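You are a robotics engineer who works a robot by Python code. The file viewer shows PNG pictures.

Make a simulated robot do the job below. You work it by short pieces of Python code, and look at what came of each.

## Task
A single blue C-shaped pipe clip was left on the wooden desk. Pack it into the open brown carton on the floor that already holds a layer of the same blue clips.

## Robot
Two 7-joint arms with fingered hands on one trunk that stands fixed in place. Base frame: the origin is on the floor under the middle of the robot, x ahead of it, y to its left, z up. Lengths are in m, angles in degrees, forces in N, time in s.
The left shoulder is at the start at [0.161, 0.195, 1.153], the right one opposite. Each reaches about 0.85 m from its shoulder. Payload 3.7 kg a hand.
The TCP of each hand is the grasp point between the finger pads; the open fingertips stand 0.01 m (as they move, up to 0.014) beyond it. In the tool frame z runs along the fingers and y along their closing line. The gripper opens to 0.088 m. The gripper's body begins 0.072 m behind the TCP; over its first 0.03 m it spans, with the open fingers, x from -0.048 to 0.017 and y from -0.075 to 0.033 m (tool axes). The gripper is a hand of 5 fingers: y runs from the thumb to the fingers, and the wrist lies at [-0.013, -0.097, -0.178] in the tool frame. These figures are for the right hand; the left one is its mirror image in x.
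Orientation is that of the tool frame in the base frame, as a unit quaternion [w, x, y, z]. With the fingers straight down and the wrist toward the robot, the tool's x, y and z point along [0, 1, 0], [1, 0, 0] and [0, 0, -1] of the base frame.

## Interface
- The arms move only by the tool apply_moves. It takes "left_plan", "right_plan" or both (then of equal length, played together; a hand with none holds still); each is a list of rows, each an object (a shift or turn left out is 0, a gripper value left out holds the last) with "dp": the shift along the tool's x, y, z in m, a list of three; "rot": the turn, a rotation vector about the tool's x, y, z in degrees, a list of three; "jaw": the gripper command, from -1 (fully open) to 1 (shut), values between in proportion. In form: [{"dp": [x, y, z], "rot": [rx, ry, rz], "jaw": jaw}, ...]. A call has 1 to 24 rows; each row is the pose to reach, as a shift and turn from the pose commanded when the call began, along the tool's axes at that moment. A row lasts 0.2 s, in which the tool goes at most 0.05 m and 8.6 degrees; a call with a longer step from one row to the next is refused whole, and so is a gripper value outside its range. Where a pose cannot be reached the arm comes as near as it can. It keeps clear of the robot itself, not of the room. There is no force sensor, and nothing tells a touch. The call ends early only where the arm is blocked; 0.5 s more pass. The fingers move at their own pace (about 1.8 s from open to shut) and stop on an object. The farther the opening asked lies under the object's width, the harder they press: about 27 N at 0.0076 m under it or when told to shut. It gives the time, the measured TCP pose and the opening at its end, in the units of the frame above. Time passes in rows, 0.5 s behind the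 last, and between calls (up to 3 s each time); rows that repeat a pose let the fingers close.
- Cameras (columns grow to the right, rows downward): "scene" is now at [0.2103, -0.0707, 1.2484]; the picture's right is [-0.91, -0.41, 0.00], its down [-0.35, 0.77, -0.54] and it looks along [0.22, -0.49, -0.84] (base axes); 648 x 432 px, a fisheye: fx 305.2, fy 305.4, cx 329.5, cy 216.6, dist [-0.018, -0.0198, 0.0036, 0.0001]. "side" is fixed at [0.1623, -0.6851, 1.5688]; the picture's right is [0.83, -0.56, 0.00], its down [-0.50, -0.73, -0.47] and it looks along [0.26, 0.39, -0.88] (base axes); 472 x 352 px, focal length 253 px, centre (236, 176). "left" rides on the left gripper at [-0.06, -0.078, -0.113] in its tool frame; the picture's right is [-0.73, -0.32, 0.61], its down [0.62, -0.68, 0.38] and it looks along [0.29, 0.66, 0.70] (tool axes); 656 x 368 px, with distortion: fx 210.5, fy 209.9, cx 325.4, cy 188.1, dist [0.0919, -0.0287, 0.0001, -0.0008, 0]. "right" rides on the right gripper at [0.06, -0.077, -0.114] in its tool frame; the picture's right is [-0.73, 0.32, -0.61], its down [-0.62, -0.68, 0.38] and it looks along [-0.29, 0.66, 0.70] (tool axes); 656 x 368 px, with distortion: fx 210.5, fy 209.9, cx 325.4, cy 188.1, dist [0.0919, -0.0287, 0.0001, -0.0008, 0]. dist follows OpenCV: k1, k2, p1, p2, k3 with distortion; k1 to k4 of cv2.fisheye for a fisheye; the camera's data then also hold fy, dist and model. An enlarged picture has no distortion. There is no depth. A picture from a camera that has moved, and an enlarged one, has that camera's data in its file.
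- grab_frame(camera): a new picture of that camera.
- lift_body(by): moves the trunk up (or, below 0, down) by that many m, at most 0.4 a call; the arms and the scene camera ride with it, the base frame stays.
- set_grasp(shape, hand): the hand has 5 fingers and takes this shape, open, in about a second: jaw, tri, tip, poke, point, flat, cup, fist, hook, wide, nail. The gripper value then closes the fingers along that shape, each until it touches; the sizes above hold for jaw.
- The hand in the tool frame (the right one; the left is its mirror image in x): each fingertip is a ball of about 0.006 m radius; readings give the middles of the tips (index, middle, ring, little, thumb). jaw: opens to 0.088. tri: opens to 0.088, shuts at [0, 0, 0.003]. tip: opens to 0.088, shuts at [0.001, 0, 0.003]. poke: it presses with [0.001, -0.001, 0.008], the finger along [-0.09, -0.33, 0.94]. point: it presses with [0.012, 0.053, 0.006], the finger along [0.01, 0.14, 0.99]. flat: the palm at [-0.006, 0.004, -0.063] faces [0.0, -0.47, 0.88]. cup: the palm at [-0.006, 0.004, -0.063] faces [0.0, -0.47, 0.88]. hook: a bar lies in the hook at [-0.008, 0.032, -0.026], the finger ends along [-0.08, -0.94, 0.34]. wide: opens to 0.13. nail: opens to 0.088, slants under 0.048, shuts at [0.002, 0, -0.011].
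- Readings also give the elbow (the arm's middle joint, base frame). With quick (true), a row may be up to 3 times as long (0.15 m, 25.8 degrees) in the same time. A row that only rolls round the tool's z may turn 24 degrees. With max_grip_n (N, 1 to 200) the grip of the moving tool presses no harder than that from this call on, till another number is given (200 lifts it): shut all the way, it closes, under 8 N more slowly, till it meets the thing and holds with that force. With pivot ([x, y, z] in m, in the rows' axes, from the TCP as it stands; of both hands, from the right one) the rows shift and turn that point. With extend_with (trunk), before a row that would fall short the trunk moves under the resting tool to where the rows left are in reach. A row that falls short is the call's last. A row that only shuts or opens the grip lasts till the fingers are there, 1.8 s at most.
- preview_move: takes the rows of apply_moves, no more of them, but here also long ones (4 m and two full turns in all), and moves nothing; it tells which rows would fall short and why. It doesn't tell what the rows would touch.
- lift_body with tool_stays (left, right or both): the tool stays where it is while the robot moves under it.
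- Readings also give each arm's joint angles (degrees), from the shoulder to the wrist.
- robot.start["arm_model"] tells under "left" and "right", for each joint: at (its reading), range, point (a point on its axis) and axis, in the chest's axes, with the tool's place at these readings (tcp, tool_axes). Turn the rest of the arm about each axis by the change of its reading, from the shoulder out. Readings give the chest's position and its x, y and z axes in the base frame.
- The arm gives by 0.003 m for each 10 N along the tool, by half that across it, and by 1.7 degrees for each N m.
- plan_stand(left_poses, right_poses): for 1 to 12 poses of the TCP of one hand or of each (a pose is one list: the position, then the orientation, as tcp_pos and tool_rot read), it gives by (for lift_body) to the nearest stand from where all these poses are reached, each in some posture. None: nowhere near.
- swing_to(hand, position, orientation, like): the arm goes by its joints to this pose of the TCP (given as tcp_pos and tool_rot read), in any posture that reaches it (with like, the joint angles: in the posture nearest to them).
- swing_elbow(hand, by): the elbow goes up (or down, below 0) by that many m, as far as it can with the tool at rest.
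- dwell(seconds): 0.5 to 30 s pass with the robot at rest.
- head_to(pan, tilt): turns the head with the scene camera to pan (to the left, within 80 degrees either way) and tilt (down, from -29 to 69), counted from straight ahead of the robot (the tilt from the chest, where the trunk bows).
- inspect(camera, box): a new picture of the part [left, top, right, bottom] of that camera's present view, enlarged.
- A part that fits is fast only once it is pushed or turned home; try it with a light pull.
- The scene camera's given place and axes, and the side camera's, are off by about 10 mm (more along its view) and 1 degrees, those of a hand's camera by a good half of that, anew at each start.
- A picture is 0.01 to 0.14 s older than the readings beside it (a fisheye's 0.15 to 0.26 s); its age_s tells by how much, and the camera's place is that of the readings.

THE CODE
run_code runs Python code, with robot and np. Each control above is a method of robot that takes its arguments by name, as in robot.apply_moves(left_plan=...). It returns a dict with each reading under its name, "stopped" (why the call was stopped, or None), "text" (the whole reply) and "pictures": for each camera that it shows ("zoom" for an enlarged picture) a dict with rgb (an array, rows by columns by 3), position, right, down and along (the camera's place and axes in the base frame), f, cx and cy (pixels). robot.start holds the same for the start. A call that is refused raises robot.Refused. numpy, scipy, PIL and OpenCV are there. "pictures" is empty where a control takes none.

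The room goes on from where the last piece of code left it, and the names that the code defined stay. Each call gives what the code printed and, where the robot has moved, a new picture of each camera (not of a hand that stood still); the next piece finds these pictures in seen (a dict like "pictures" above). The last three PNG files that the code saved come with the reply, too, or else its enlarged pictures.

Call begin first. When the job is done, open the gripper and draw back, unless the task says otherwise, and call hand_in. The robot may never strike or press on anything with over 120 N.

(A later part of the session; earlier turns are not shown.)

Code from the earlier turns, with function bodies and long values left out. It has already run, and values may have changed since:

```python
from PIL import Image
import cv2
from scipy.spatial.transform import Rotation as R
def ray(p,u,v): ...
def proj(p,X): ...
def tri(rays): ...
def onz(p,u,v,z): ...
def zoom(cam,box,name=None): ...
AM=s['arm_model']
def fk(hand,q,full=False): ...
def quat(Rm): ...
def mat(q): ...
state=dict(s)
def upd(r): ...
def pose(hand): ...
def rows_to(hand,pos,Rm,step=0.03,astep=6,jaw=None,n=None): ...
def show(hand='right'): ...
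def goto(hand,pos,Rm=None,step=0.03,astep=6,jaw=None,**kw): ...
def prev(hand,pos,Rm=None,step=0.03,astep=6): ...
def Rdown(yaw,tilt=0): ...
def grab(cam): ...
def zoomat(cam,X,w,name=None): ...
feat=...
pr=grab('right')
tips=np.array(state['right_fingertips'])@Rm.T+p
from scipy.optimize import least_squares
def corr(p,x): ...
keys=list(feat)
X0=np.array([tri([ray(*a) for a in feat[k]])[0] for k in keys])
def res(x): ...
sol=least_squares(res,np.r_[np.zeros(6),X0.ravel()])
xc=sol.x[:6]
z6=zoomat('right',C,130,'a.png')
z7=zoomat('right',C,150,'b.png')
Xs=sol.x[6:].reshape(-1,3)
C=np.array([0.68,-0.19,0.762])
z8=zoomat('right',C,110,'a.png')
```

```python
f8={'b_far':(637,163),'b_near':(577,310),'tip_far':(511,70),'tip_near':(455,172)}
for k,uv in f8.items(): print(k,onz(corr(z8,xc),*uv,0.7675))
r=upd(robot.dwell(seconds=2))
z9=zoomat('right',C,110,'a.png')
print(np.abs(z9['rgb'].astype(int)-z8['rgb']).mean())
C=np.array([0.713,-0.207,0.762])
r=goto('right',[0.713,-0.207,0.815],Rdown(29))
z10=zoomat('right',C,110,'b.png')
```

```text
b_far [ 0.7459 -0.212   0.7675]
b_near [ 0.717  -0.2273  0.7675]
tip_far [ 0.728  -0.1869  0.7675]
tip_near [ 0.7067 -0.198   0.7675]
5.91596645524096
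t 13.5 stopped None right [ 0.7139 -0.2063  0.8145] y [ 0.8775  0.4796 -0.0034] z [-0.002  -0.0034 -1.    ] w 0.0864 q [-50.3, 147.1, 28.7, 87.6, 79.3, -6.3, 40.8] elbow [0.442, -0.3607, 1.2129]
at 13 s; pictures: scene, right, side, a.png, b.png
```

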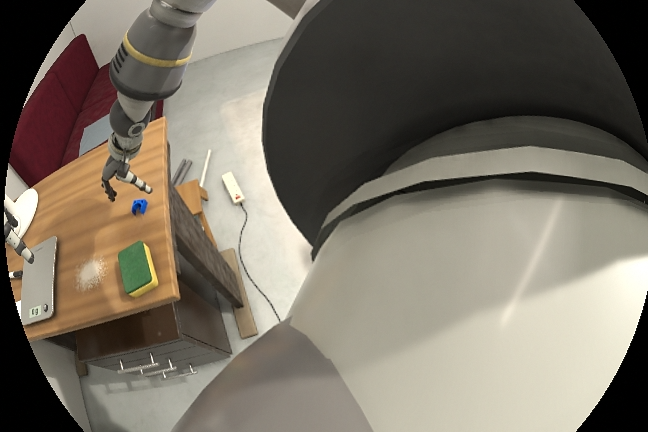

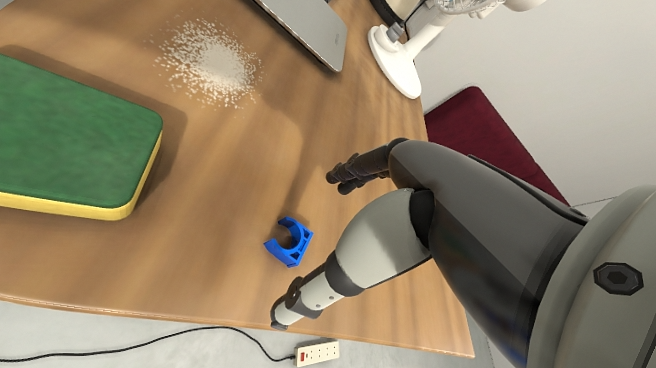

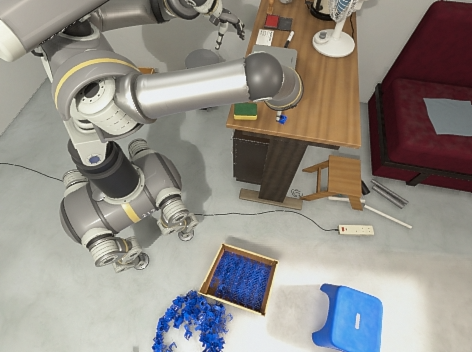

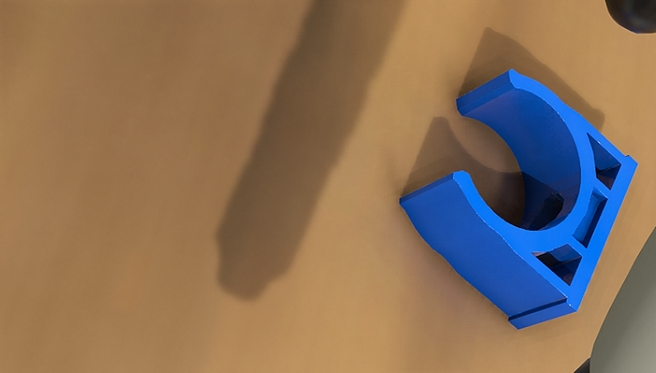

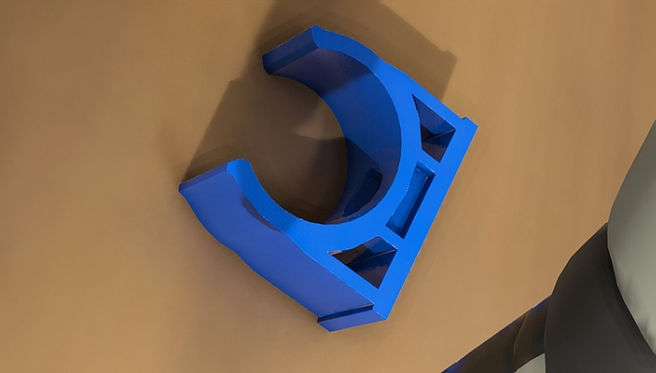

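```python
for k,uv in {'b_far':(377,95),'b_near':(400,299),'tip_far':(202,151),'tip_near':(211,320),'tip_far_bot':(168,163),'tip_near_bot':(177,320)}.items(): feat[k].append((z6,*uv))
feat.update({'2b_far':[(z8,637,163),(z10,478,127)],'2b_near':[(z8,577,310),(z10,386,319)],'2tip_far':[(z8,511,70),(z10,314,27)],'2tip_near':[(z8,455,172),(z10,229,163)],'2tip_far_bot':[(z8,457,100),(z10,262,56)],'2tip_near_bot':[(z8,400,199),(z10,179,186)],'2b_near_bot':[(z8,519,329),(z10,331,332)]})
keys=list(feat)
X0=np.array([tri([ray(*a) for a in feat[k]])[0] for k in keys])
sol=least_squares(res,np.r_[xc,X0.ravel()])
xc=sol.x[:6];print(xc[:3],np.degrees(xc[3:]),sol.cost)
XX=dict(zip(keys,sol.x[6:].reshape(-1,3)))
for k in keys:print(k,XX[k])
print(proj(corr(pr,xc),tips))
for k,uv in {'b_far':(478,127),'b_near':(386,319),'tip_far':(314,27),'tip_near':(229,163)}.items(): print(k,onz(corr(z10,xc),*uv,0.7675))
prev('right',[0.725,-0.207,0.768],Rdown(29),step=0.01)
```

```text
[ 0.0011 -0.0017  0.0014] [ 0.1685  0.5407 -1.1105] 4.822910708524936
b_far [ 0.6828 -0.2088  0.7708]
b_near [ 0.6545 -0.2251  0.7702]
tip_far [ 0.6644 -0.1844  0.7699]
tip_near [ 0.6437 -0.1962  0.7695]
tip_far_bot [ 0.6644 -0.1846  0.7534]
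tip_near_bot [ 0.6435 -0.1964  0.7536]
b_near_bot [ 0.6553 -0.2251  0.7536]
2b_far [ 0.7389 -0.2097  0.7731]
2b_near [ 0.7102 -0.2246  0.7734]
2tip_far [ 0.7207 -0.1853  0.7735]
2tip_near [ 0.6999 -0.1961  0.7735]
2tip_far_bot [ 0.7204 -0.1854  0.7583]
2tip_near_bot [ 0.7001 -0.1962  0.7578]
2b_near_bot [ 0.7107 -0.2249  0.7578]
[[331.8917 181.8247]
 [343.1817 191.4814]
 [393.4016 246.3291]
 [416.4265 256.9669]
 [284.2272 312.4082]]
b_far [ 0.7432 -0.2104  0.7675]
b_near [ 0.7137 -0.2258  0.7675]
tip_far [ 0.7247 -0.1849  0.7675]
tip_near [ 0.7031 -0.1962  0.7675]
every row is in reach
right fingertips at the last pose, as now bent (base frame): [[0.764, -0.177, 0.767], [0.771, -0.188, 0.765], [0.729, -0.228, 0.814], [0.733, -0.237, 0.82], [0.68, -0.231, 0.767]]
at 13 s; pictures: scene, side
```

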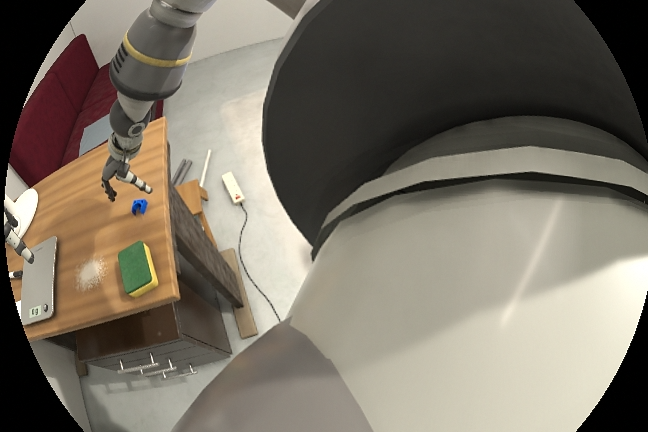

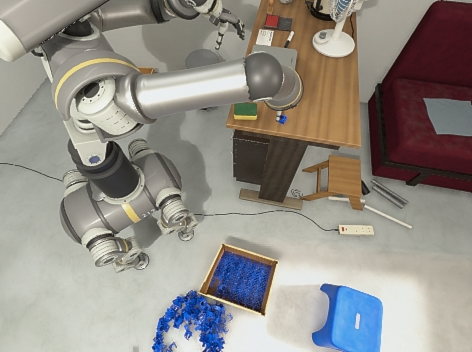

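```python
C=np.array([0.720,-0.2055,0.763])
r=goto('right',[0.720,-0.2055,0.79],Rdown(28.5),step=0.006,jaw=-0.25)
r=upd(robot.dwell(seconds=0.6));show();print(state['right_fingertips'])
z11=zoomat('right',C,200,'a.png')
zl3=zoomat('left',C+[0,0,0.01],80,'b.png')
zs=zoomat('scene',C+[0,0,0.01],80,'c.png')
```

```text
t 14.9 stopped None right [ 0.7195 -0.204   0.7908] y [ 0.8775  0.4796 -0.0007] z [ 0.0007 -0.0027 -1.    ] w 0.0546 q [-59.1, 144.0, 38.7, 83.1, 78.9, -10.6, 34.2] elbow [0.4415, -0.3753, 1.1752]
t 15.5 stopped None right [ 0.7191 -0.205   0.7905] y [ 0.8775  0.4796 -0.0007] z [ 0.0007 -0.0027 -1.    ] w 0.0548 q [-59.1, 144.0, 38.7, 83.1, 78.9, -10.6, 34.2] elbow [0.4415, -0.3753, 1.1752]
[[0.0065, 0.0328, 0.0038], [-0.0062, 0.0329, 0.003], [-0.0209, -0.0062, -0.0457], [-0.0303, -0.0068, -0.0509], [0.0007, -0.0343, 0.0028]]
at 15 s; pictures: scene, right, side, a.png, b.png, c.png
```

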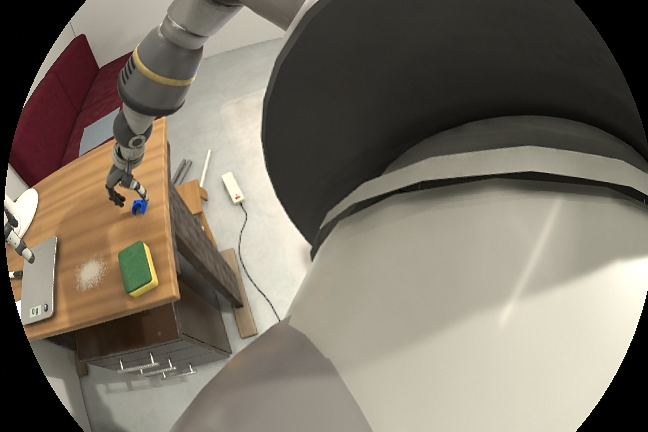

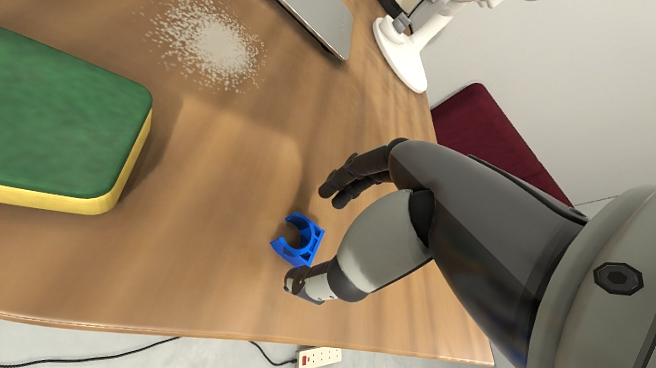

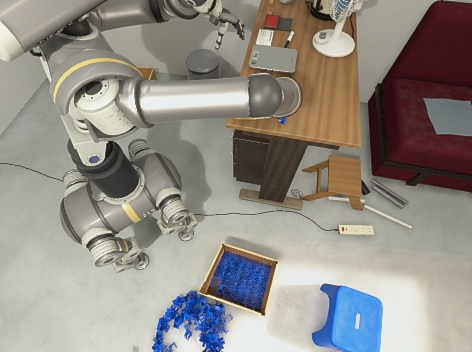

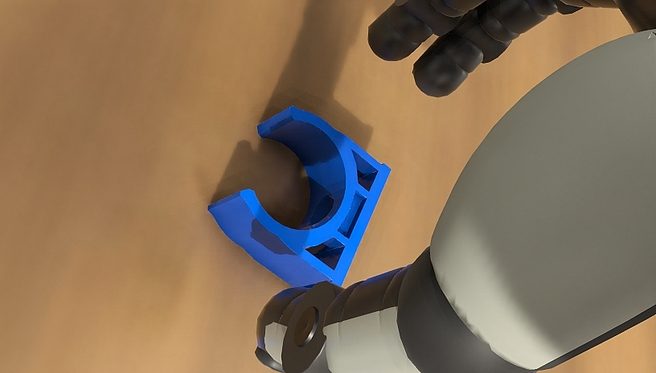

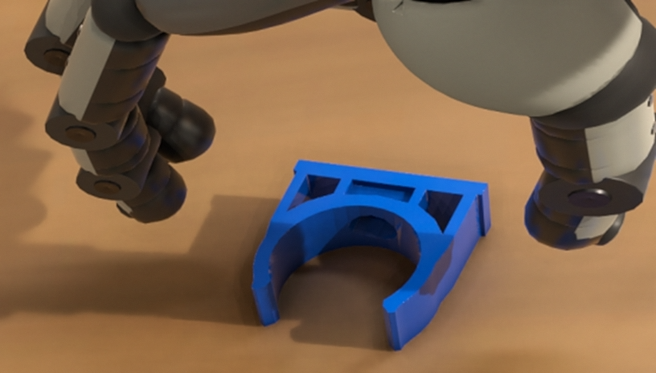

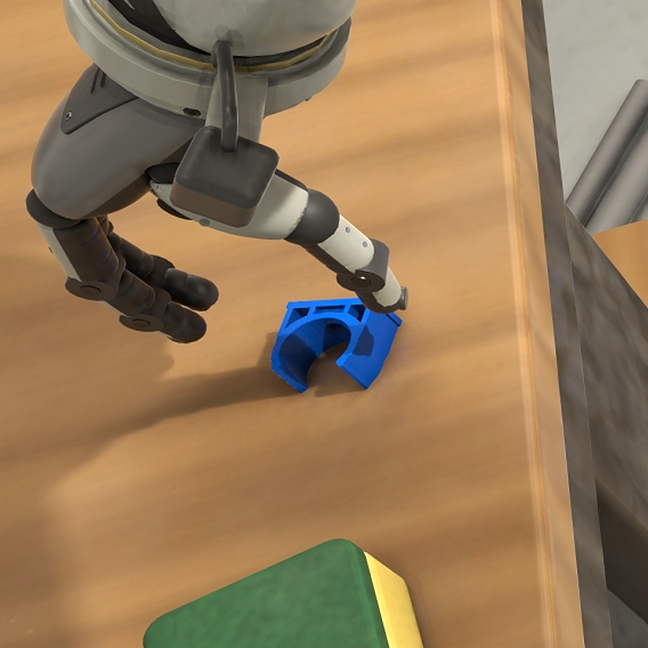

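```python
r=goto('right',[0.7205,-0.2050,0.769],Rdown(28.5),step=0.004)
r=upd(robot.dwell(seconds=0.5));show();print(state['right_fingertips'])
z11=zoomat('right',C,200,'a.png')
zl3=zoomat('left',C+[0,0,0.005],80,'b.png')
zs=zoomat('scene',C+[0,0,0.01],80,'c.png')
```

```text
t 17.0 stopped None right [ 0.7197 -0.205   0.769 ] y [0.8783 0.4781 0.0011] z [-0.0038  0.0092 -1.    ] w 0.0548 q [-62.5, 144.3, 40.2, 80.6, 79.0, -9.5, 33.0] elbow [0.4432, -0.3722, 1.1554]
t 17.5 stopped None right [ 0.7197 -0.2048  0.7694] y [0.8783 0.4781 0.0004] z [-0.0031  0.0065 -1.    ] w 0.0548 q [-62.5, 144.3, 40.2, 80.5, 79.0, -9.5, 33.0] elbow [0.4432, -0.3722, 1.1554]
[[0.0065, 0.0328, 0.0038], [-0.0069, 0.0337, 0.0033], [-0.0209, -0.0062, -0.0457], [-0.0303, -0.0068, -0.0509], [0.0007, -0.0343, 0.0028]]
at 18 s; pictures: scene, right, side, a.png, b.png, c.png
```

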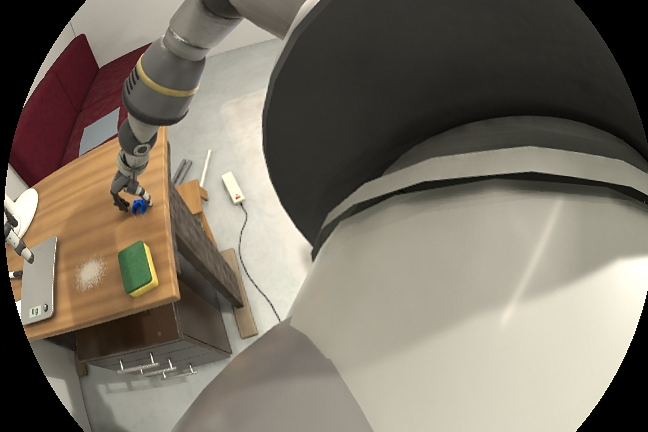

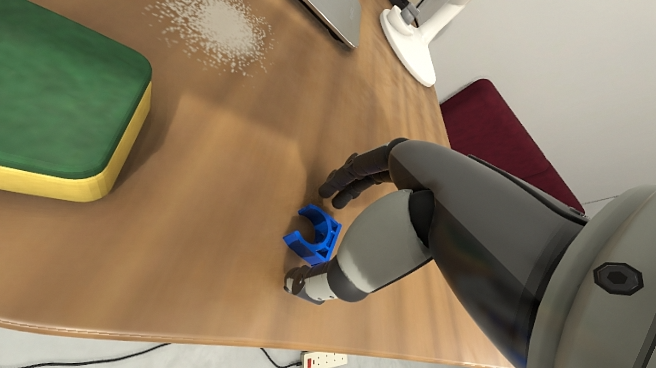

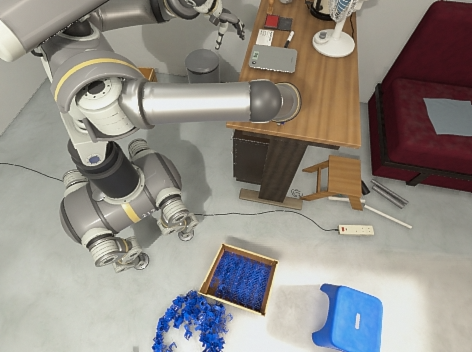

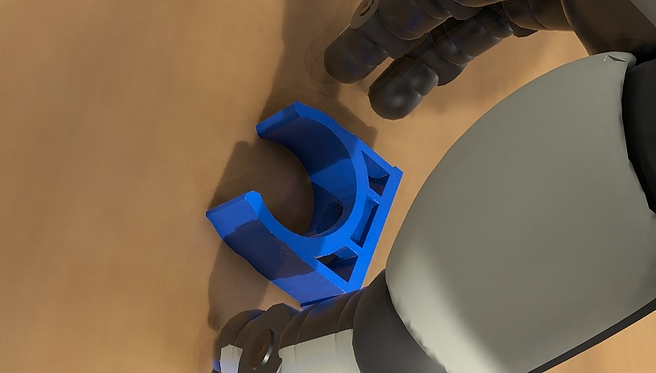

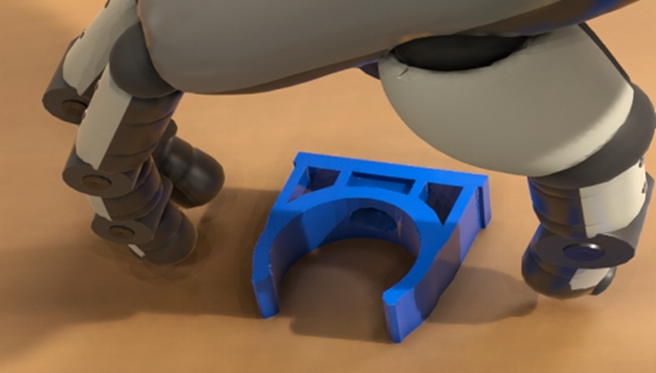

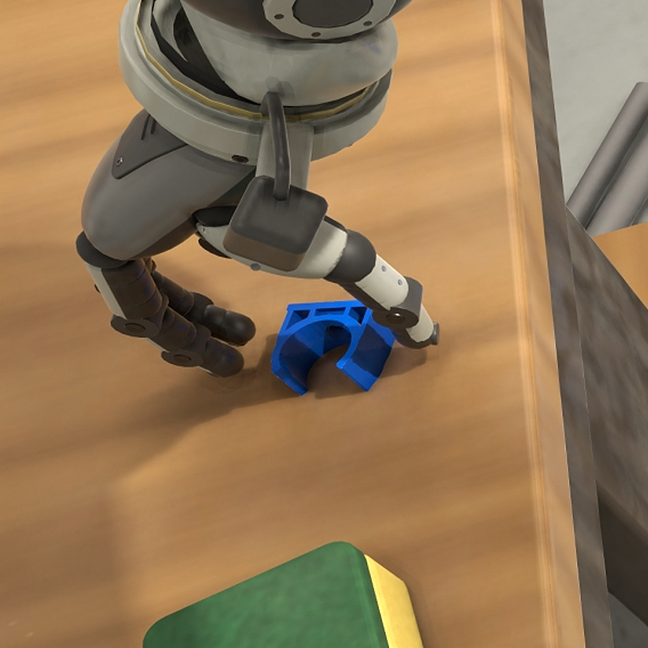

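```python
r=upd(robot.apply_moves(right_plan=[{'jaw':1}]*4,max_grip_n=10));show();print(state['right_fingertips'])
r=upd(robot.dwell(seconds=0.5));show()
zl3=zoomat('left',C+[0,0,0.005],80,'a.png')
p,Rm=pose('right')
r=goto('right',p+[0,0,0.04],Rm,step=0.008);print(state['right_fingertips'])
zl3=zoomat('left',C+[0,0,0.04],80,'b.png')
z12=zoomat('right',C+[0,0,0.04],200,'c.png')
```

```text
t 19.8 stopped None right [ 0.7196 -0.2049  0.7695] y [0.8783 0.4781 0.0004] z [-0.0031  0.0065 -1.    ] w 0.0264 q [-62.5, 144.3, 40.2, 80.6, 79.0, -9.5, 33.0] elbow [0.4432, -0.3722, 1.1554]
[[0.0068, 0.0169, 0.0028], [-0.0067, 0.0177, 0.0037], [-0.0207, -0.0054, -0.0509], [-0.0295, -0.0067, -0.0554], [0.0011, -0.0204, 0.0018]]
t 20.3 stopped None right [ 0.7196 -0.2049  0.7695] y [0.8783 0.4781 0.0004] z [-0.0031  0.0065 -1.    ] w 0.0264 q [-62.5, 144.3, 40.2, 80.6, 79.0, -9.5, 33.0] elbow [0.4432, -0.3722, 1.1554]
t 22.0 stopped None right [ 0.7208 -0.205   0.8094] y [0.8783 0.4781 0.0011] z [-0.0038  0.0092 -1.    ] w 0.0264 q [-58.2, 141.3, 42.3, 84.7, 83.9, -14.1, 27.5] elbow [0.4334, -0.3863, 1.1781]
[[0.0066, 0.0163, 0.003], [-0.0067, 0.0177, 0.0037], [-0.0213, -0.0044, -0.0551], [-0.0314, -0.0047, -0.0591], [0.0006, -0.0203, 0.0014]]
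at 22 s; pictures: scene, right, side, a.png, b.png, c.png
```

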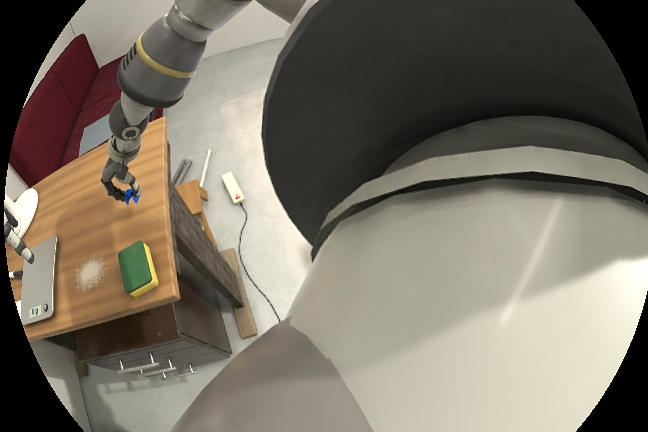

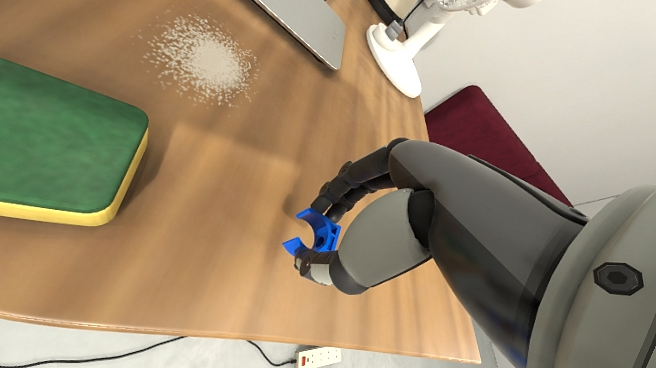

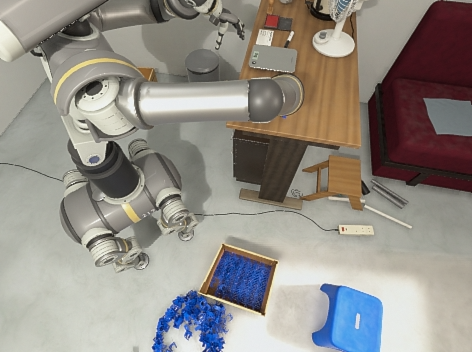

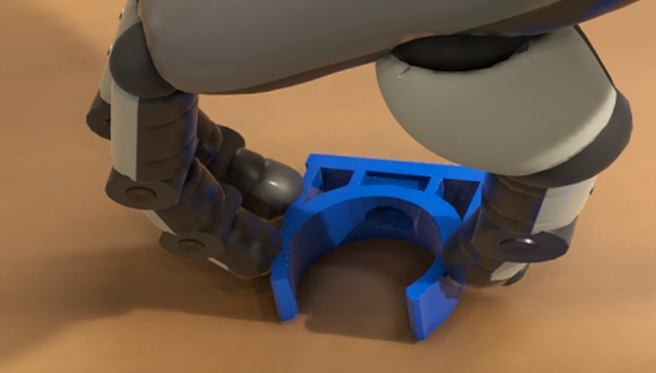

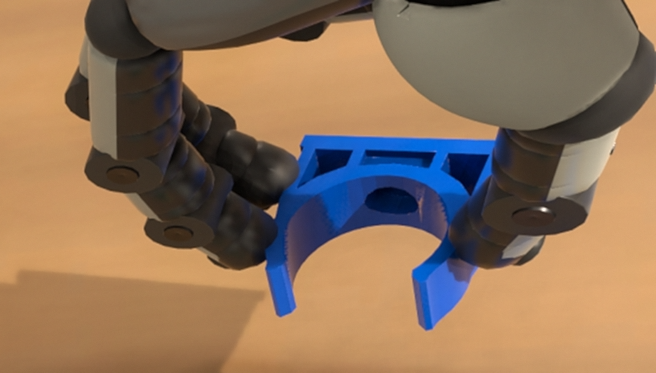

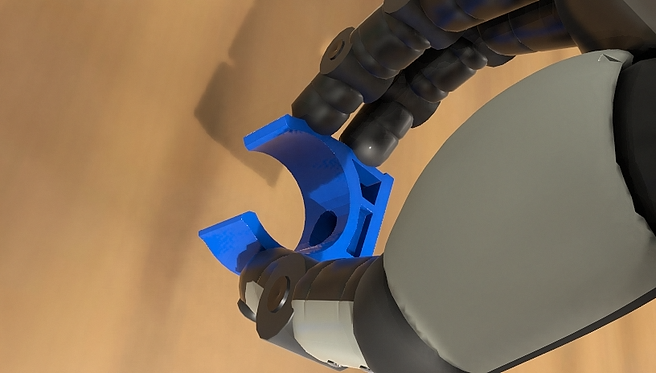

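```python
r=upd(robot.dwell(seconds=3));show();print(state['right_fingertips'])
z13=zoomat('right',C+[0,0,0.04],200,'a.png')
zl4=zoomat('left',C+[0,0,0.04],80,'b.png')
zs=zoomat('scene',C+[0,0,0.04],60,'c.png')
def ik(hand,pos,Rm,q0,Cp=None,CR=None,wq=0.0005):
    if Cp is None: Cp=np.array(state['chest position']);CR=np.array(state['chest axes']).T
    rg=np.array(AM[hand]['range'])
    def f(q):
        p,Rr=fk(hand,q);p=CR@p+Cp;Rr=CR@Rr
        return np.r_[(p-pos),0.2*R.from_matrix(Rr@Rm.T).as_rotvec(),wq*np.radians(q-q0)]
    so=least_squares(f,np.clip(q0,rg[:,0]+.1,rg[:,1]-.1),bounds=(rg[:,0],rg[:,1]))
    el=CR@fk(hand,so.x,True)[2][3]+Cp
    return so.x,np.linalg.norm(so.fun[:6]),el
print(state['chest position'],state['trunk travel left (down, up)'])
rng=np.random.default_rng(0);rg=np.array(AM['right']['range'])
for i in range(14):
    q,e,el=ik('right',np.array([0.28,-0.5,0.45]),Rdown(-70),rng.uniform(rg[:,0],rg[:,1]))
    if e<0.003:print(q.round(0),el)
```

```text
t 25.0 stopped None right [ 0.7209 -0.2048  0.8095] y [0.8783 0.4781 0.0004] z [-0.0031  0.0065 -1.    ] w 0.0246 q [-58.2, 141.4, 42.3, 84.7, 83.9, -14.1, 27.5] elbow [0.4334, -0.3863, 1.1781]
[[0.008, 0.0153, 0.0037], [-0.0067, 0.0177, 0.0037], [-0.0213, -0.0044, -0.0551], [-0.0309, -0.0045, -0.0601], [0.0008, -0.0227, 0.0028]]
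[0.1428, 0.0007, 1.16] [-0.175, 0.24]
[  7.  47. -46.  65. 164.  43. -39.] [ 0.1203 -0.425   0.9142]
[  58.    7.  147.   65.   23.  -35. -105.] [ 0.333  -0.251   0.8714]
[ -4.  30.  -6.  65. -23. -35. 109.] [ 0.0632 -0.3581  0.8783]
[  58.    7.  147.   65. -157.   35.   75.] [ 0.333  -0.251   0.8714]
[  53.   47. -135.   65.    2.  -47. -172.] [ 0.2678 -0.4242  0.9346]
[   6.    2.   44.   65.  164.   23. -136.] [ 0.0922 -0.2257  0.8271]
[ -2.  35. -16.  65. -22. -37. 118.] [ 0.0733 -0.3795  0.8886]
[  32.   -8.   93.   65. -164.   23.  141.] [ 0.2171 -0.1753  0.8235]
at 25 s; pictures: scene, side, a.png, b.png, c.png
```

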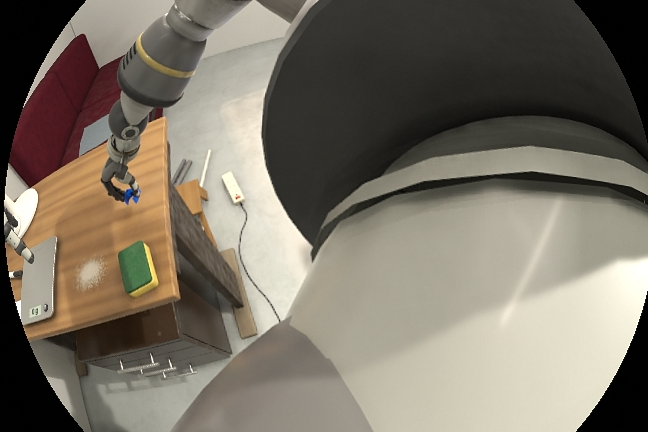

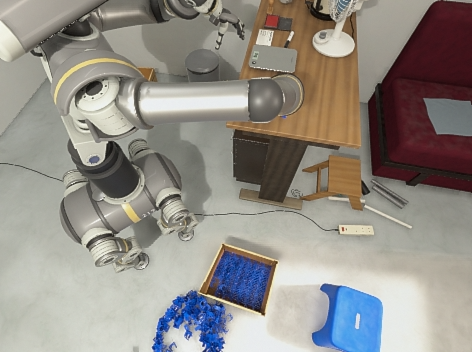

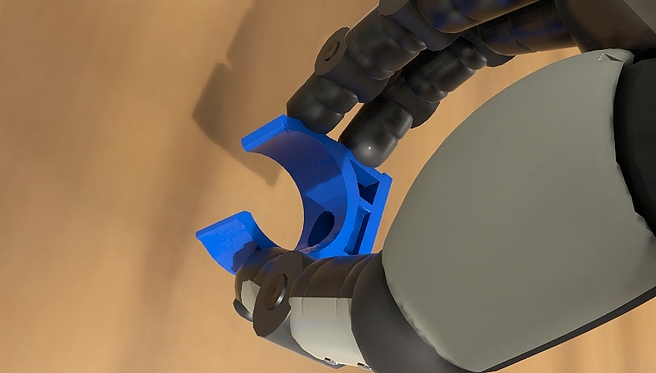

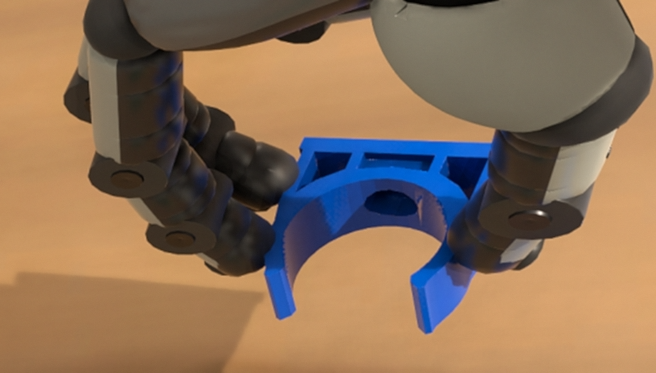

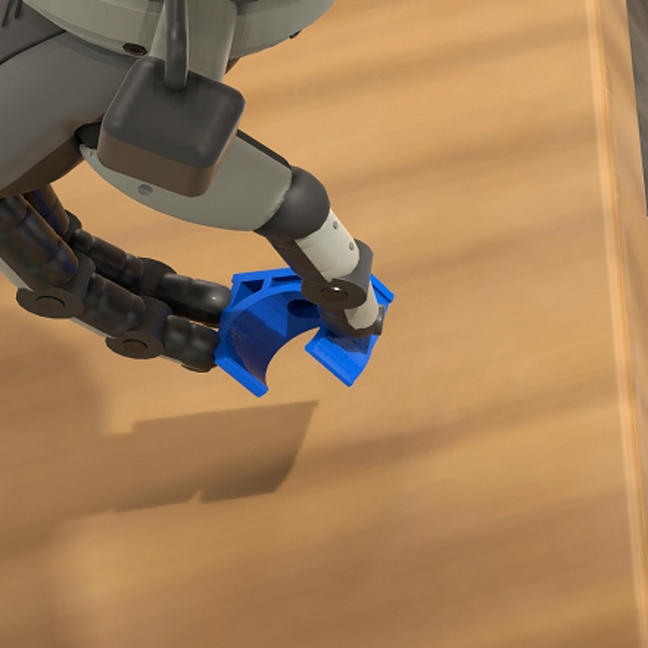

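```python
p,Rm=pose('right')
r=goto('right',p+[0,0,-0.028],Rm,step=0.007);print(state['right_fingertips'])
za=zoom('right',[260,185,370,275],'a.png')
r=upd(robot.dwell(seconds=8));show();print(state['right_fingertips'])
zb=zoom('right',[260,185,370,275],'b.png')
r=upd(robot.dwell(seconds=8));show();print(state['right_fingertips'])
zc=zoom('right',[260,185,370,275],'c.png')
```

```text
t 26.4 stopped None right [ 0.7206 -0.2056  0.7805] y [0.8783 0.4781 0.0004] z [-0.0031  0.0065 -1.    ] w 0.0249 q [-61.8, 142.8, 42.2, 81.8, 81.1, -11.7, 29.6] elbow [0.4397, -0.3814, 1.1591]
[[0.0072, 0.0162, 0.0041], [-0.0081, 0.0182, 0.0028], [-0.0213, -0.0044, -0.0551], [-0.0309, -0.0045, -0.0601], [0.0004, -0.0222, 0.0037]]
t 34.4 stopped None right [ 0.7206 -0.2056  0.7802] y [0.8783 0.4781 0.0004] z [-0.0031  0.0065 -1.    ] w 0.0239 q [-61.9, 142.8, 42.2, 81.8, 81.0, -11.7, 29.7] elbow [0.4397, -0.3814, 1.1591]
[[0.0072, 0.0162, 0.0041], [-0.0066, 0.0179, 0.0027], [-0.0213, -0.0044, -0.0551], [-0.0309, -0.0045, -0.0601], [-0.0005, -0.0217, 0.0033]]
t 42.4 stopped None right [ 0.7206 -0.2056  0.7802] y [0.8783 0.4781 0.0004] z [-0.0031  0.0065 -1.    ] w 0.0249 q [-61.9, 142.8, 42.2, 81.8, 81.0, -11.7, 29.7] elbow [0.4397, -0.3814, 1.1591]
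[[0.0084, 0.0162, 0.003], [-0.0075, 0.0178, 0.003], [-0.0213, -0.0044, -0.0551], [-0.0309, -0.0045, -0.0601], [-0.0005, -0.0217, 0.0033]]
at 42 s; pictures: scene, right, side, a.png, b.png, c.png
```

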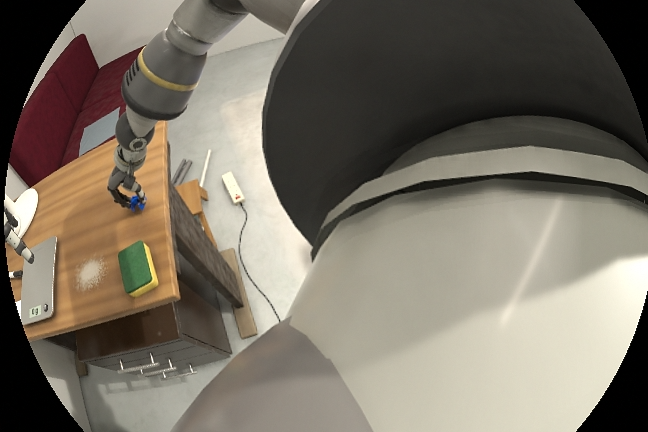

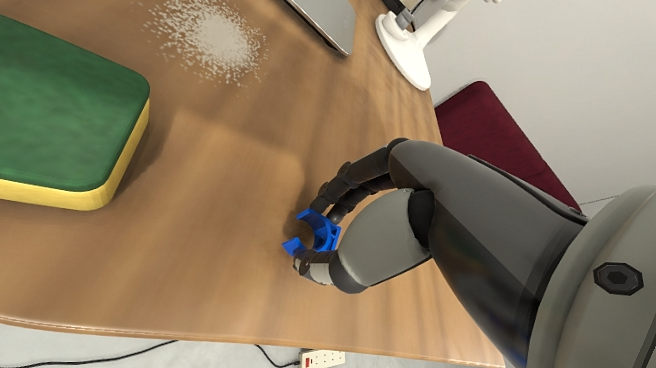

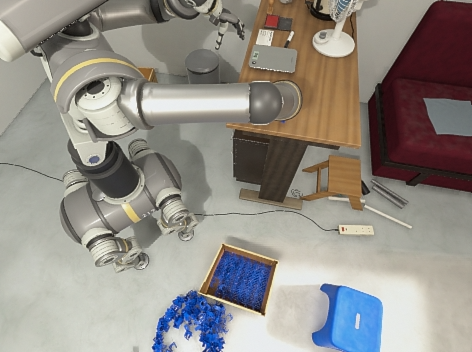

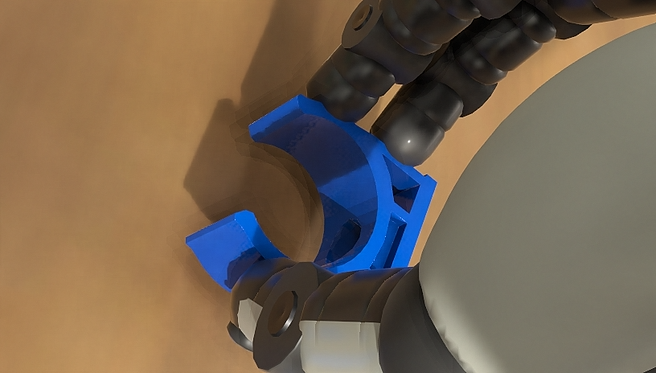

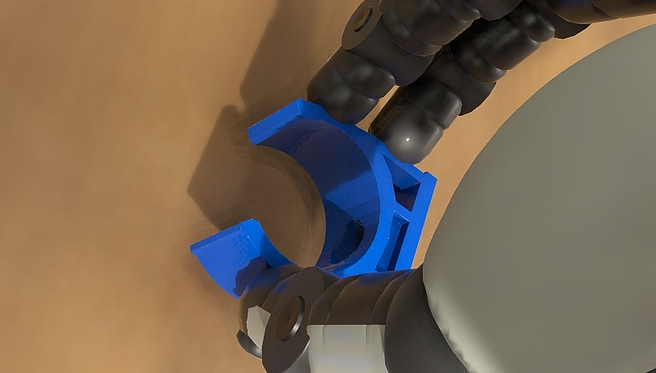

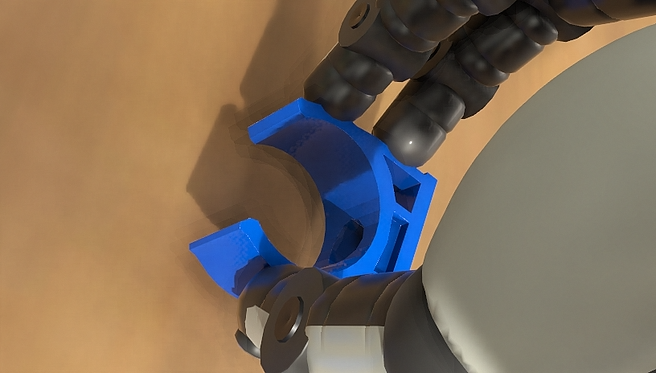

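```python
p,Rm=pose('right')
r=goto('right',[0.70,-0.215,0.87],Rm,step=0.015)
def prevpath(hand,wps):
    p0,R0_=pose(hand);rows=[]
    for pos,Rm in wps:
        rows.append({'dp':[float(a) for a in R0_.T@(np.array(pos)-p0)],'rot':[float(a) for a in R.from_matrix(R0_.T@Rm).as_rotvec(degrees=True)]})
    r=robot.preview_move(**{hand+'_plan':rows});print(r['text']);return r
r=prevpath('right',[([0.48,-0.45,0.87],Rdown(-10)),([0.35,-0.52,0.7],Rdown(-50)),([0.28,-0.5,0.5],Rdown(-70)),([0.28,-0.5,0.40],Rdown(-70))])
print(r.keys())
```

```text
t 44.2 stopped None right [ 0.6993 -0.2142  0.8692] y [0.8775 0.4796 0.0004] z [-0.0031  0.0065 -1.    ] w 0.0249 q [-49.3, 134.8, 42.6, 94.5, 84.4, -20.5, 26.6] elbow [0.4052, -0.4158, 1.2108]
every row is in reach
right fingertips at the last pose, as now bent (base frame): [[0.293, -0.511, 0.397], [0.279, -0.518, 0.397], [0.259, -0.502, 0.455], [0.249, -0.504, 0.46], [0.273, -0.478, 0.397]]
dict_keys(['stopped', 'text', 'every row is in reach', 'right fingertips at the last pose, as now bent (base frame)', 'pictures'])
at 44 s; pictures: scene, right, side
```

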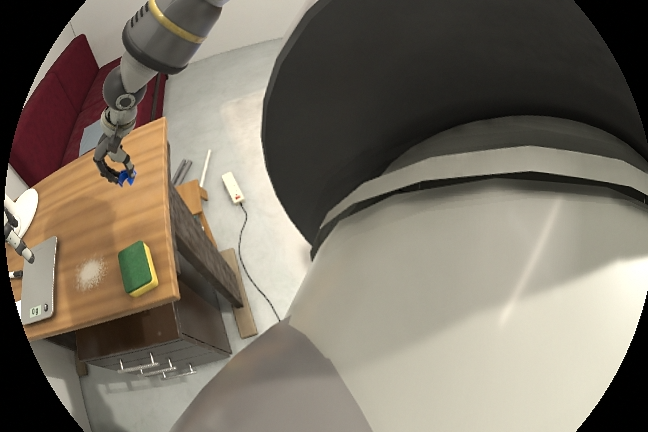

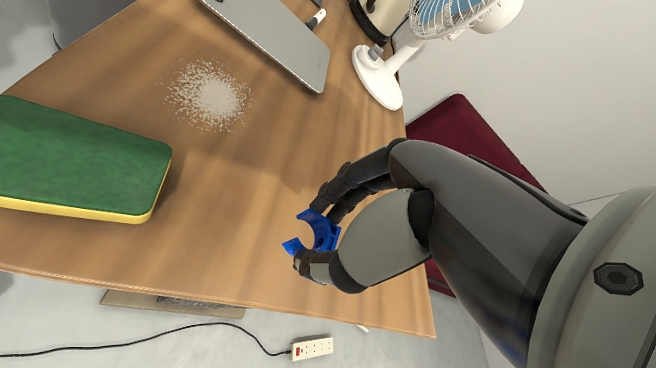

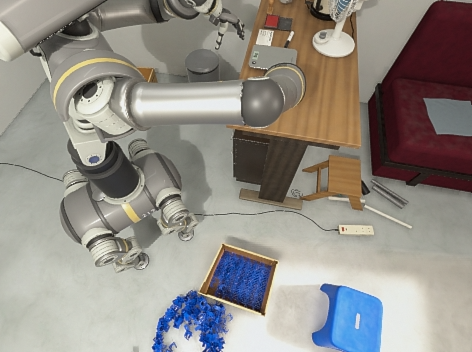

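```python
ref=zoom('side',[190,235,290,320],'ref.png')
r=goto('right',[0.48,-0.45,0.87],Rdown(-10),step=0.02,astep=4)
r=goto('right',[0.35,-0.52,0.7],Rdown(-50),step=0.02,astep=4)
print(state['chest position'],state['trunk travel left (down, up)'])
```

```text
t 48.0 stopped None right [ 0.4791 -0.4517  0.8718] y [ 0.9846 -0.1748  0.0013] z [ 0.0015  0.0013 -1.    ] w 0.0231 q [-36.0, 67.5, 46.6, 124.9, 52.5, -53.9, 35.0] elbow [0.0809, -0.5102, 1.0789]
t 50.8 stopped None right [ 0.3493 -0.5169  0.6983] y [ 0.6412 -0.7674 -0.0005] z [ 0.0031  0.0032 -1.    ] w 0.0247 q [-29.0, 40.1, 26.4, 115.2, 13.4, -53.0, 63.7] elbow [-0.0112, -0.4196, 0.9741]
[0.1431, -0.0006, 1.1581] [-0.175, 0.24]
at 51 s; pictures: scene, right, side, ref.png
```

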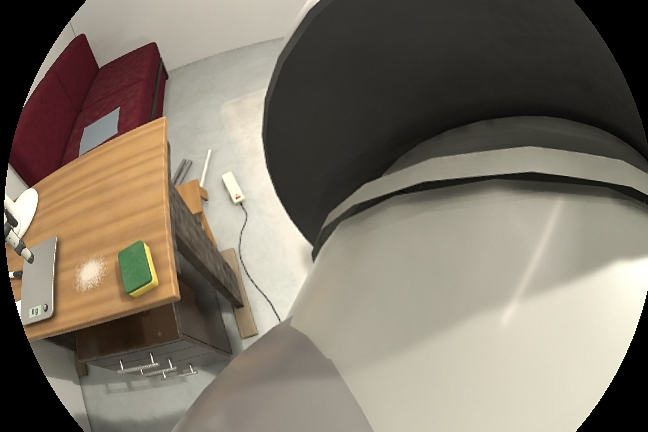

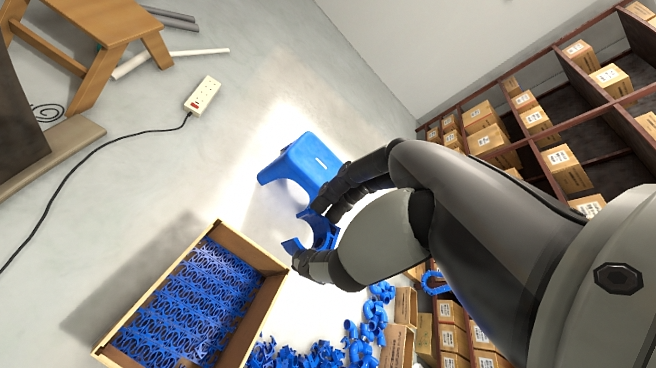

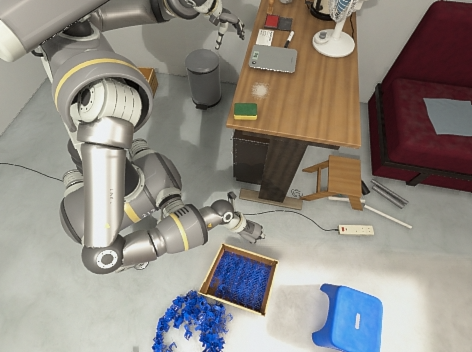

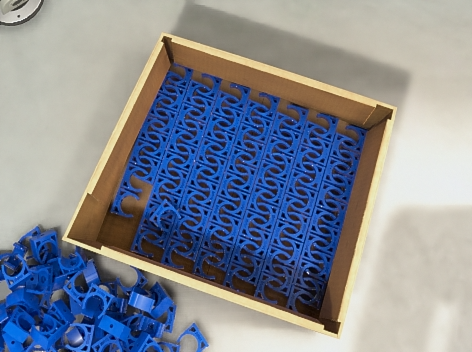

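```python
c1=grab('right')
p,Rm=pose('left')
r=prev('left',[0.55,0.12,1.10],Rm)
if 'every row is in reach' in r['text']:
    r=goto('left',[0.55,0.12,1.10],Rm)
r=upd(robot.lift_body(by=-0.09));show();show('left');print(state['chest position'],state['chest axes'],state['trunk travel left (down, up)'])
```

```text
every row is in reach
left fingertips at the last pose, as now bent (base frame): [[0.599, 0.115, 1.098], [0.6, 0.129, 1.097], [0.6, 0.143, 1.1], [0.598, 0.156, 1.116], [0.5, 0.12, 1.099]]
t 52.4 stopped None left [0.5491 0.1205 1.0993] y [1.     0.     0.0028] z [ 0.0028  0.     -1.    ] w 0.0878 q [115.8, 47.7, -68.3, 130.6, 70.8, -100.9, 76.8] elbow [0.4048, 0.4244, 1.1818]
t 54.0 stopped None right [ 0.3504 -0.5169  0.6107] y [ 0.6397 -0.7686  0.0051] z [ 0.0051 -0.0024 -1.    ] w 0.0263 q [-15.8, 22.1, 38.2, 119.9, 18.6, -49.5, 43.1] elbow [0.0006, -0.3363, 0.862]
t 54.0 stopped None left [0.5488 0.1207 1.012 ] y [1.     0.0028 0.0085] z [ 0.0085  0.     -1.    ] w 0.0878 q [126.5, 44.5, -52.9, 143.0, 77.3, -115.3, 86.5] elbow [0.4903, 0.4103, 1.0631]
[0.2186, -0.0001, 1.0693] [[0.7738, 0.0, -0.6335], [0.0, 1.0, 0.0], [0.6335, 0.0, 0.7738]] [-0.085, 0.33]
at 54 s; pictures: scene, right, left, side
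```

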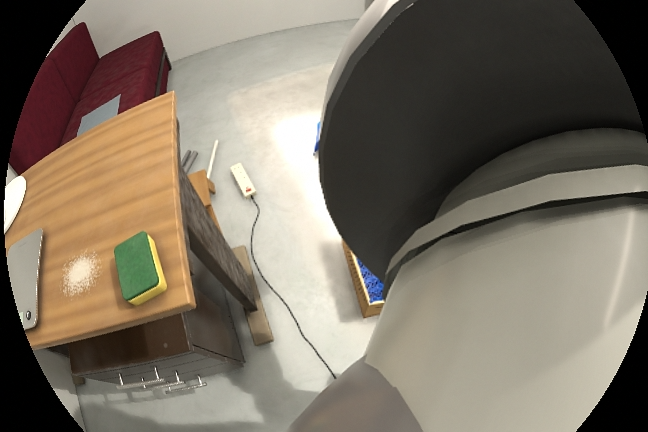

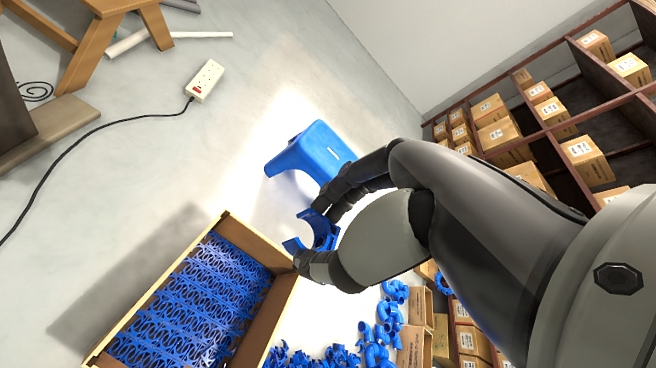

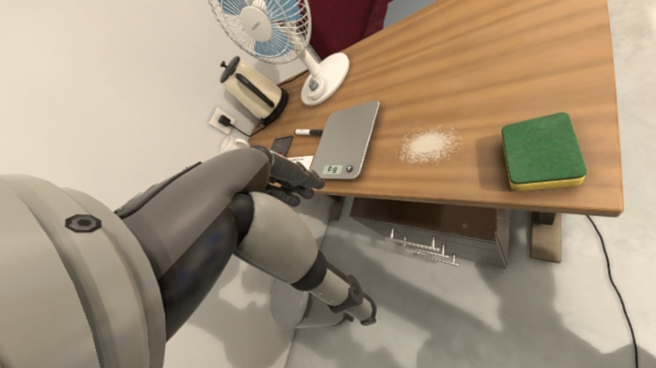

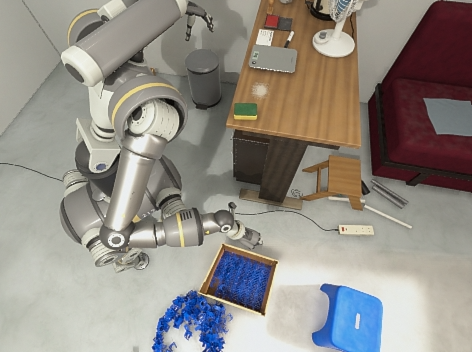

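```python
p,Rm=pose('left')
Rl=Rm@R.from_euler('x',-15,degrees=True).as_matrix()
r=prev('left',[0.62,0.27,1.0],Rm)
if 'every row is in reach' in r['text']:
    r=goto('left',[0.62,0.27,1.0],Rm)
r=goto('right',[0.32,-0.52,0.55],Rdown(-60),step=0.02,astep=4)
r=upd(robot.lift_body(by=-0.085));print(r['text']);show();show('left')
```

```text
every row is in reach
left fingertips at the last pose, as now bent (base frame): [[0.67, 0.264, 0.995], [0.671, 0.278, 0.994], [0.671, 0.292, 0.997], [0.669, 0.305, 1.013], [0.571, 0.269, 0.996]]
t 55.6 stopped None left [0.622  0.2698 0.9968] y [1.     0.0014 0.0014] z [ 0.0014 -0.0042 -1.    ] w 0.0878 q [121.6, 74.4, -56.3, 130.2, 75.2, -89.3, 52.5] elbow [0.3482, 0.5088, 1.0548]
t 56.8 stopped None right [ 0.3183 -0.5185  0.5501] y [ 0.5024 -0.8646  0.0005] z [ 0.0019  0.0005 -1.    ] w 0.0263 q [-10.1, 13.8, 36.0, 111.5, 9.6, -45.8, 46.3] elbow [0.0122, -0.2905, 0.8303]
time: 58.4
left_tcp_pos: [0.6198, 0.2695, 0.9122]
left_tool_rot: [-0.001, 0.707, 0.708, 0.002]
left_grip_width: 0.0878
left_shape: jaw
left_fingertips: [[-0.0041, 0.0489, 0.0013], [0.0092, 0.0499, 0.0035], [0.0227, 0.0494, -0.0006], [0.0361, 0.0474, -0.0154], [0.0, -0.0506, 0.001]]
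left_joint angles: [106.0, 70.4, -19.6, 138.6, 75.1, -102.5, 53.0]
left_elbow: [0.3943, 0.504, 0.9217]
right_tcp_pos: [0.3187, -0.5197, 0.4668]
right_tool_rot: [0.0, 0.965, 0.26, 0.0]
right_grip_width: 0.0262
right_shape: tri
right_fingertips: [[0.0056, 0.0163, 0.0031], [-0.0071, 0.0171, 0.0038], [-0.0213, -0.0044, -0.0551], [-0.0309, -0.0045, -0.0601], [-0.0005, -0.0219, 0.0022]]
right_joint angles: [0.2, 8.3, 40.7, 111.4, 15.0, -41.0, 37.8]
right_elbow: [0.0355, -0.2628, 0.7566]
trunk travel left (down, up): [0.0, 0.416]
chest position: [0.2683, 0.0007, 0.9872]
chest axes: [[0.6029, 0.0001, -0.7978], [0.0, 1.0, 0.0001], [0.7978, 0.0, 0.6029]]
head pan, tilt: [-65.7, 57.5]
t 58.4 stopped None right [ 0.3187 -0.5197  0.4668] y [ 0.5024 -0.8646  0.    ] z [ 0.  0. -1.] w 0.0262 q [0.2, 8.3, 40.7, 111.4, 15.0, -41.0, 37.8] elbow [0.0355, -0.2628, 0.7566]
t 58.4 stopped None left [0.6198 0.2695 0.9122] y [1.     0.0014 0.0014] z [ 0.0014  0.0042 -1.    ] w 0.0878 q [106.0, 70.4, -19.6, 138.6, 75.1, -102.5, 53.0] elbow [0.3943, 0.504, 0.9217]
at 58 s; pictures: scene, right, left, side
```

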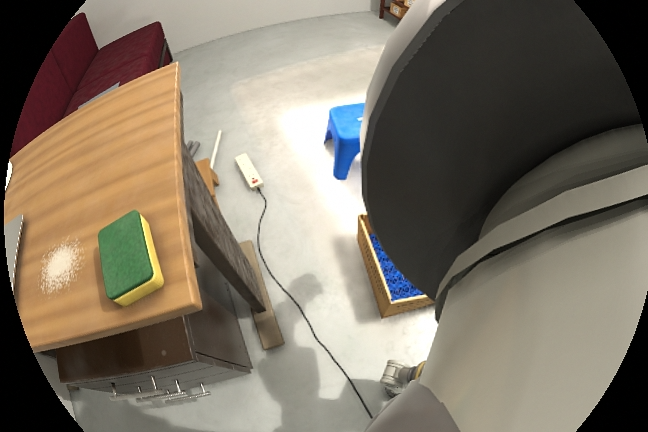

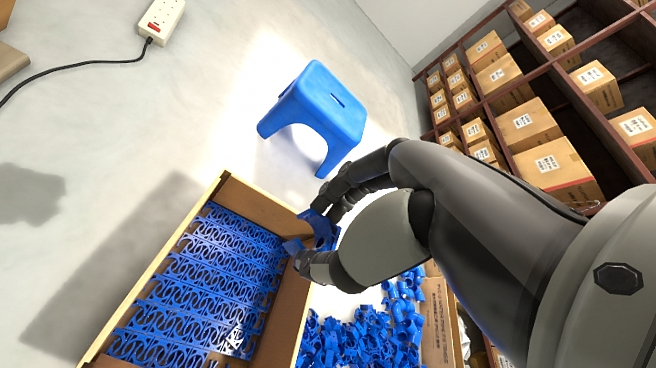

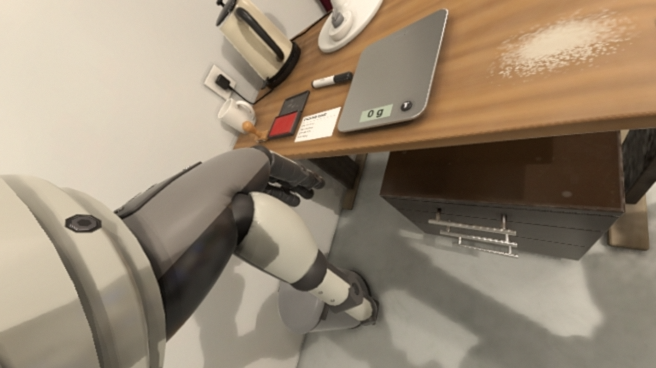

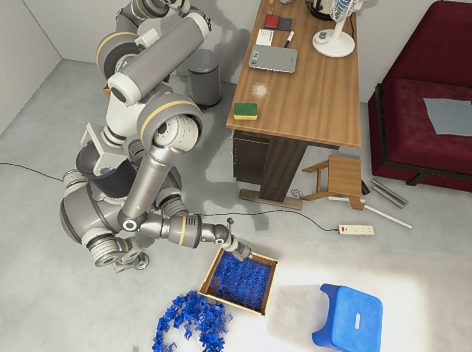

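```python
c2=grab('right')
r=prev('right',[0.27,-0.42,0.36],Rdown(-90,15))
r=goto('right',[0.27,-0.42,0.36],Rdown(-90,15),step=0.02,astep=4)
c3=grab('right')
def big(p,name,k=2): Image.fromarray(cv2.resize(p['rgb'],None,fx=k,fy=k,interpolation=cv2.INTER_CUBIC)).save(name)
big(c1,'a.png');big(c2,'b.png');big(c3,'c.png')
```

```text
every row is in reach
right fingertips at the last pose, as now bent (base frame): [[0.278, -0.434, 0.351], [0.264, -0.435, 0.351], [0.25, -0.429, 0.413], [0.24, -0.43, 0.418], [0.271, -0.397, 0.361]]
t 60.6 stopped None right [ 0.2695 -0.418   0.3588] y [-0.0003 -0.9646 -0.2637] z [-0.002   0.2637 -0.9646] w 0.0261 q [0.3, 12.0, 20.3, 101.8, 2.0, -50.5, 85.5] elbow [0.0426, -0.2727, 0.7513]
at 61 s; pictures: scene, right, side, a.png, b.png, c.png
```

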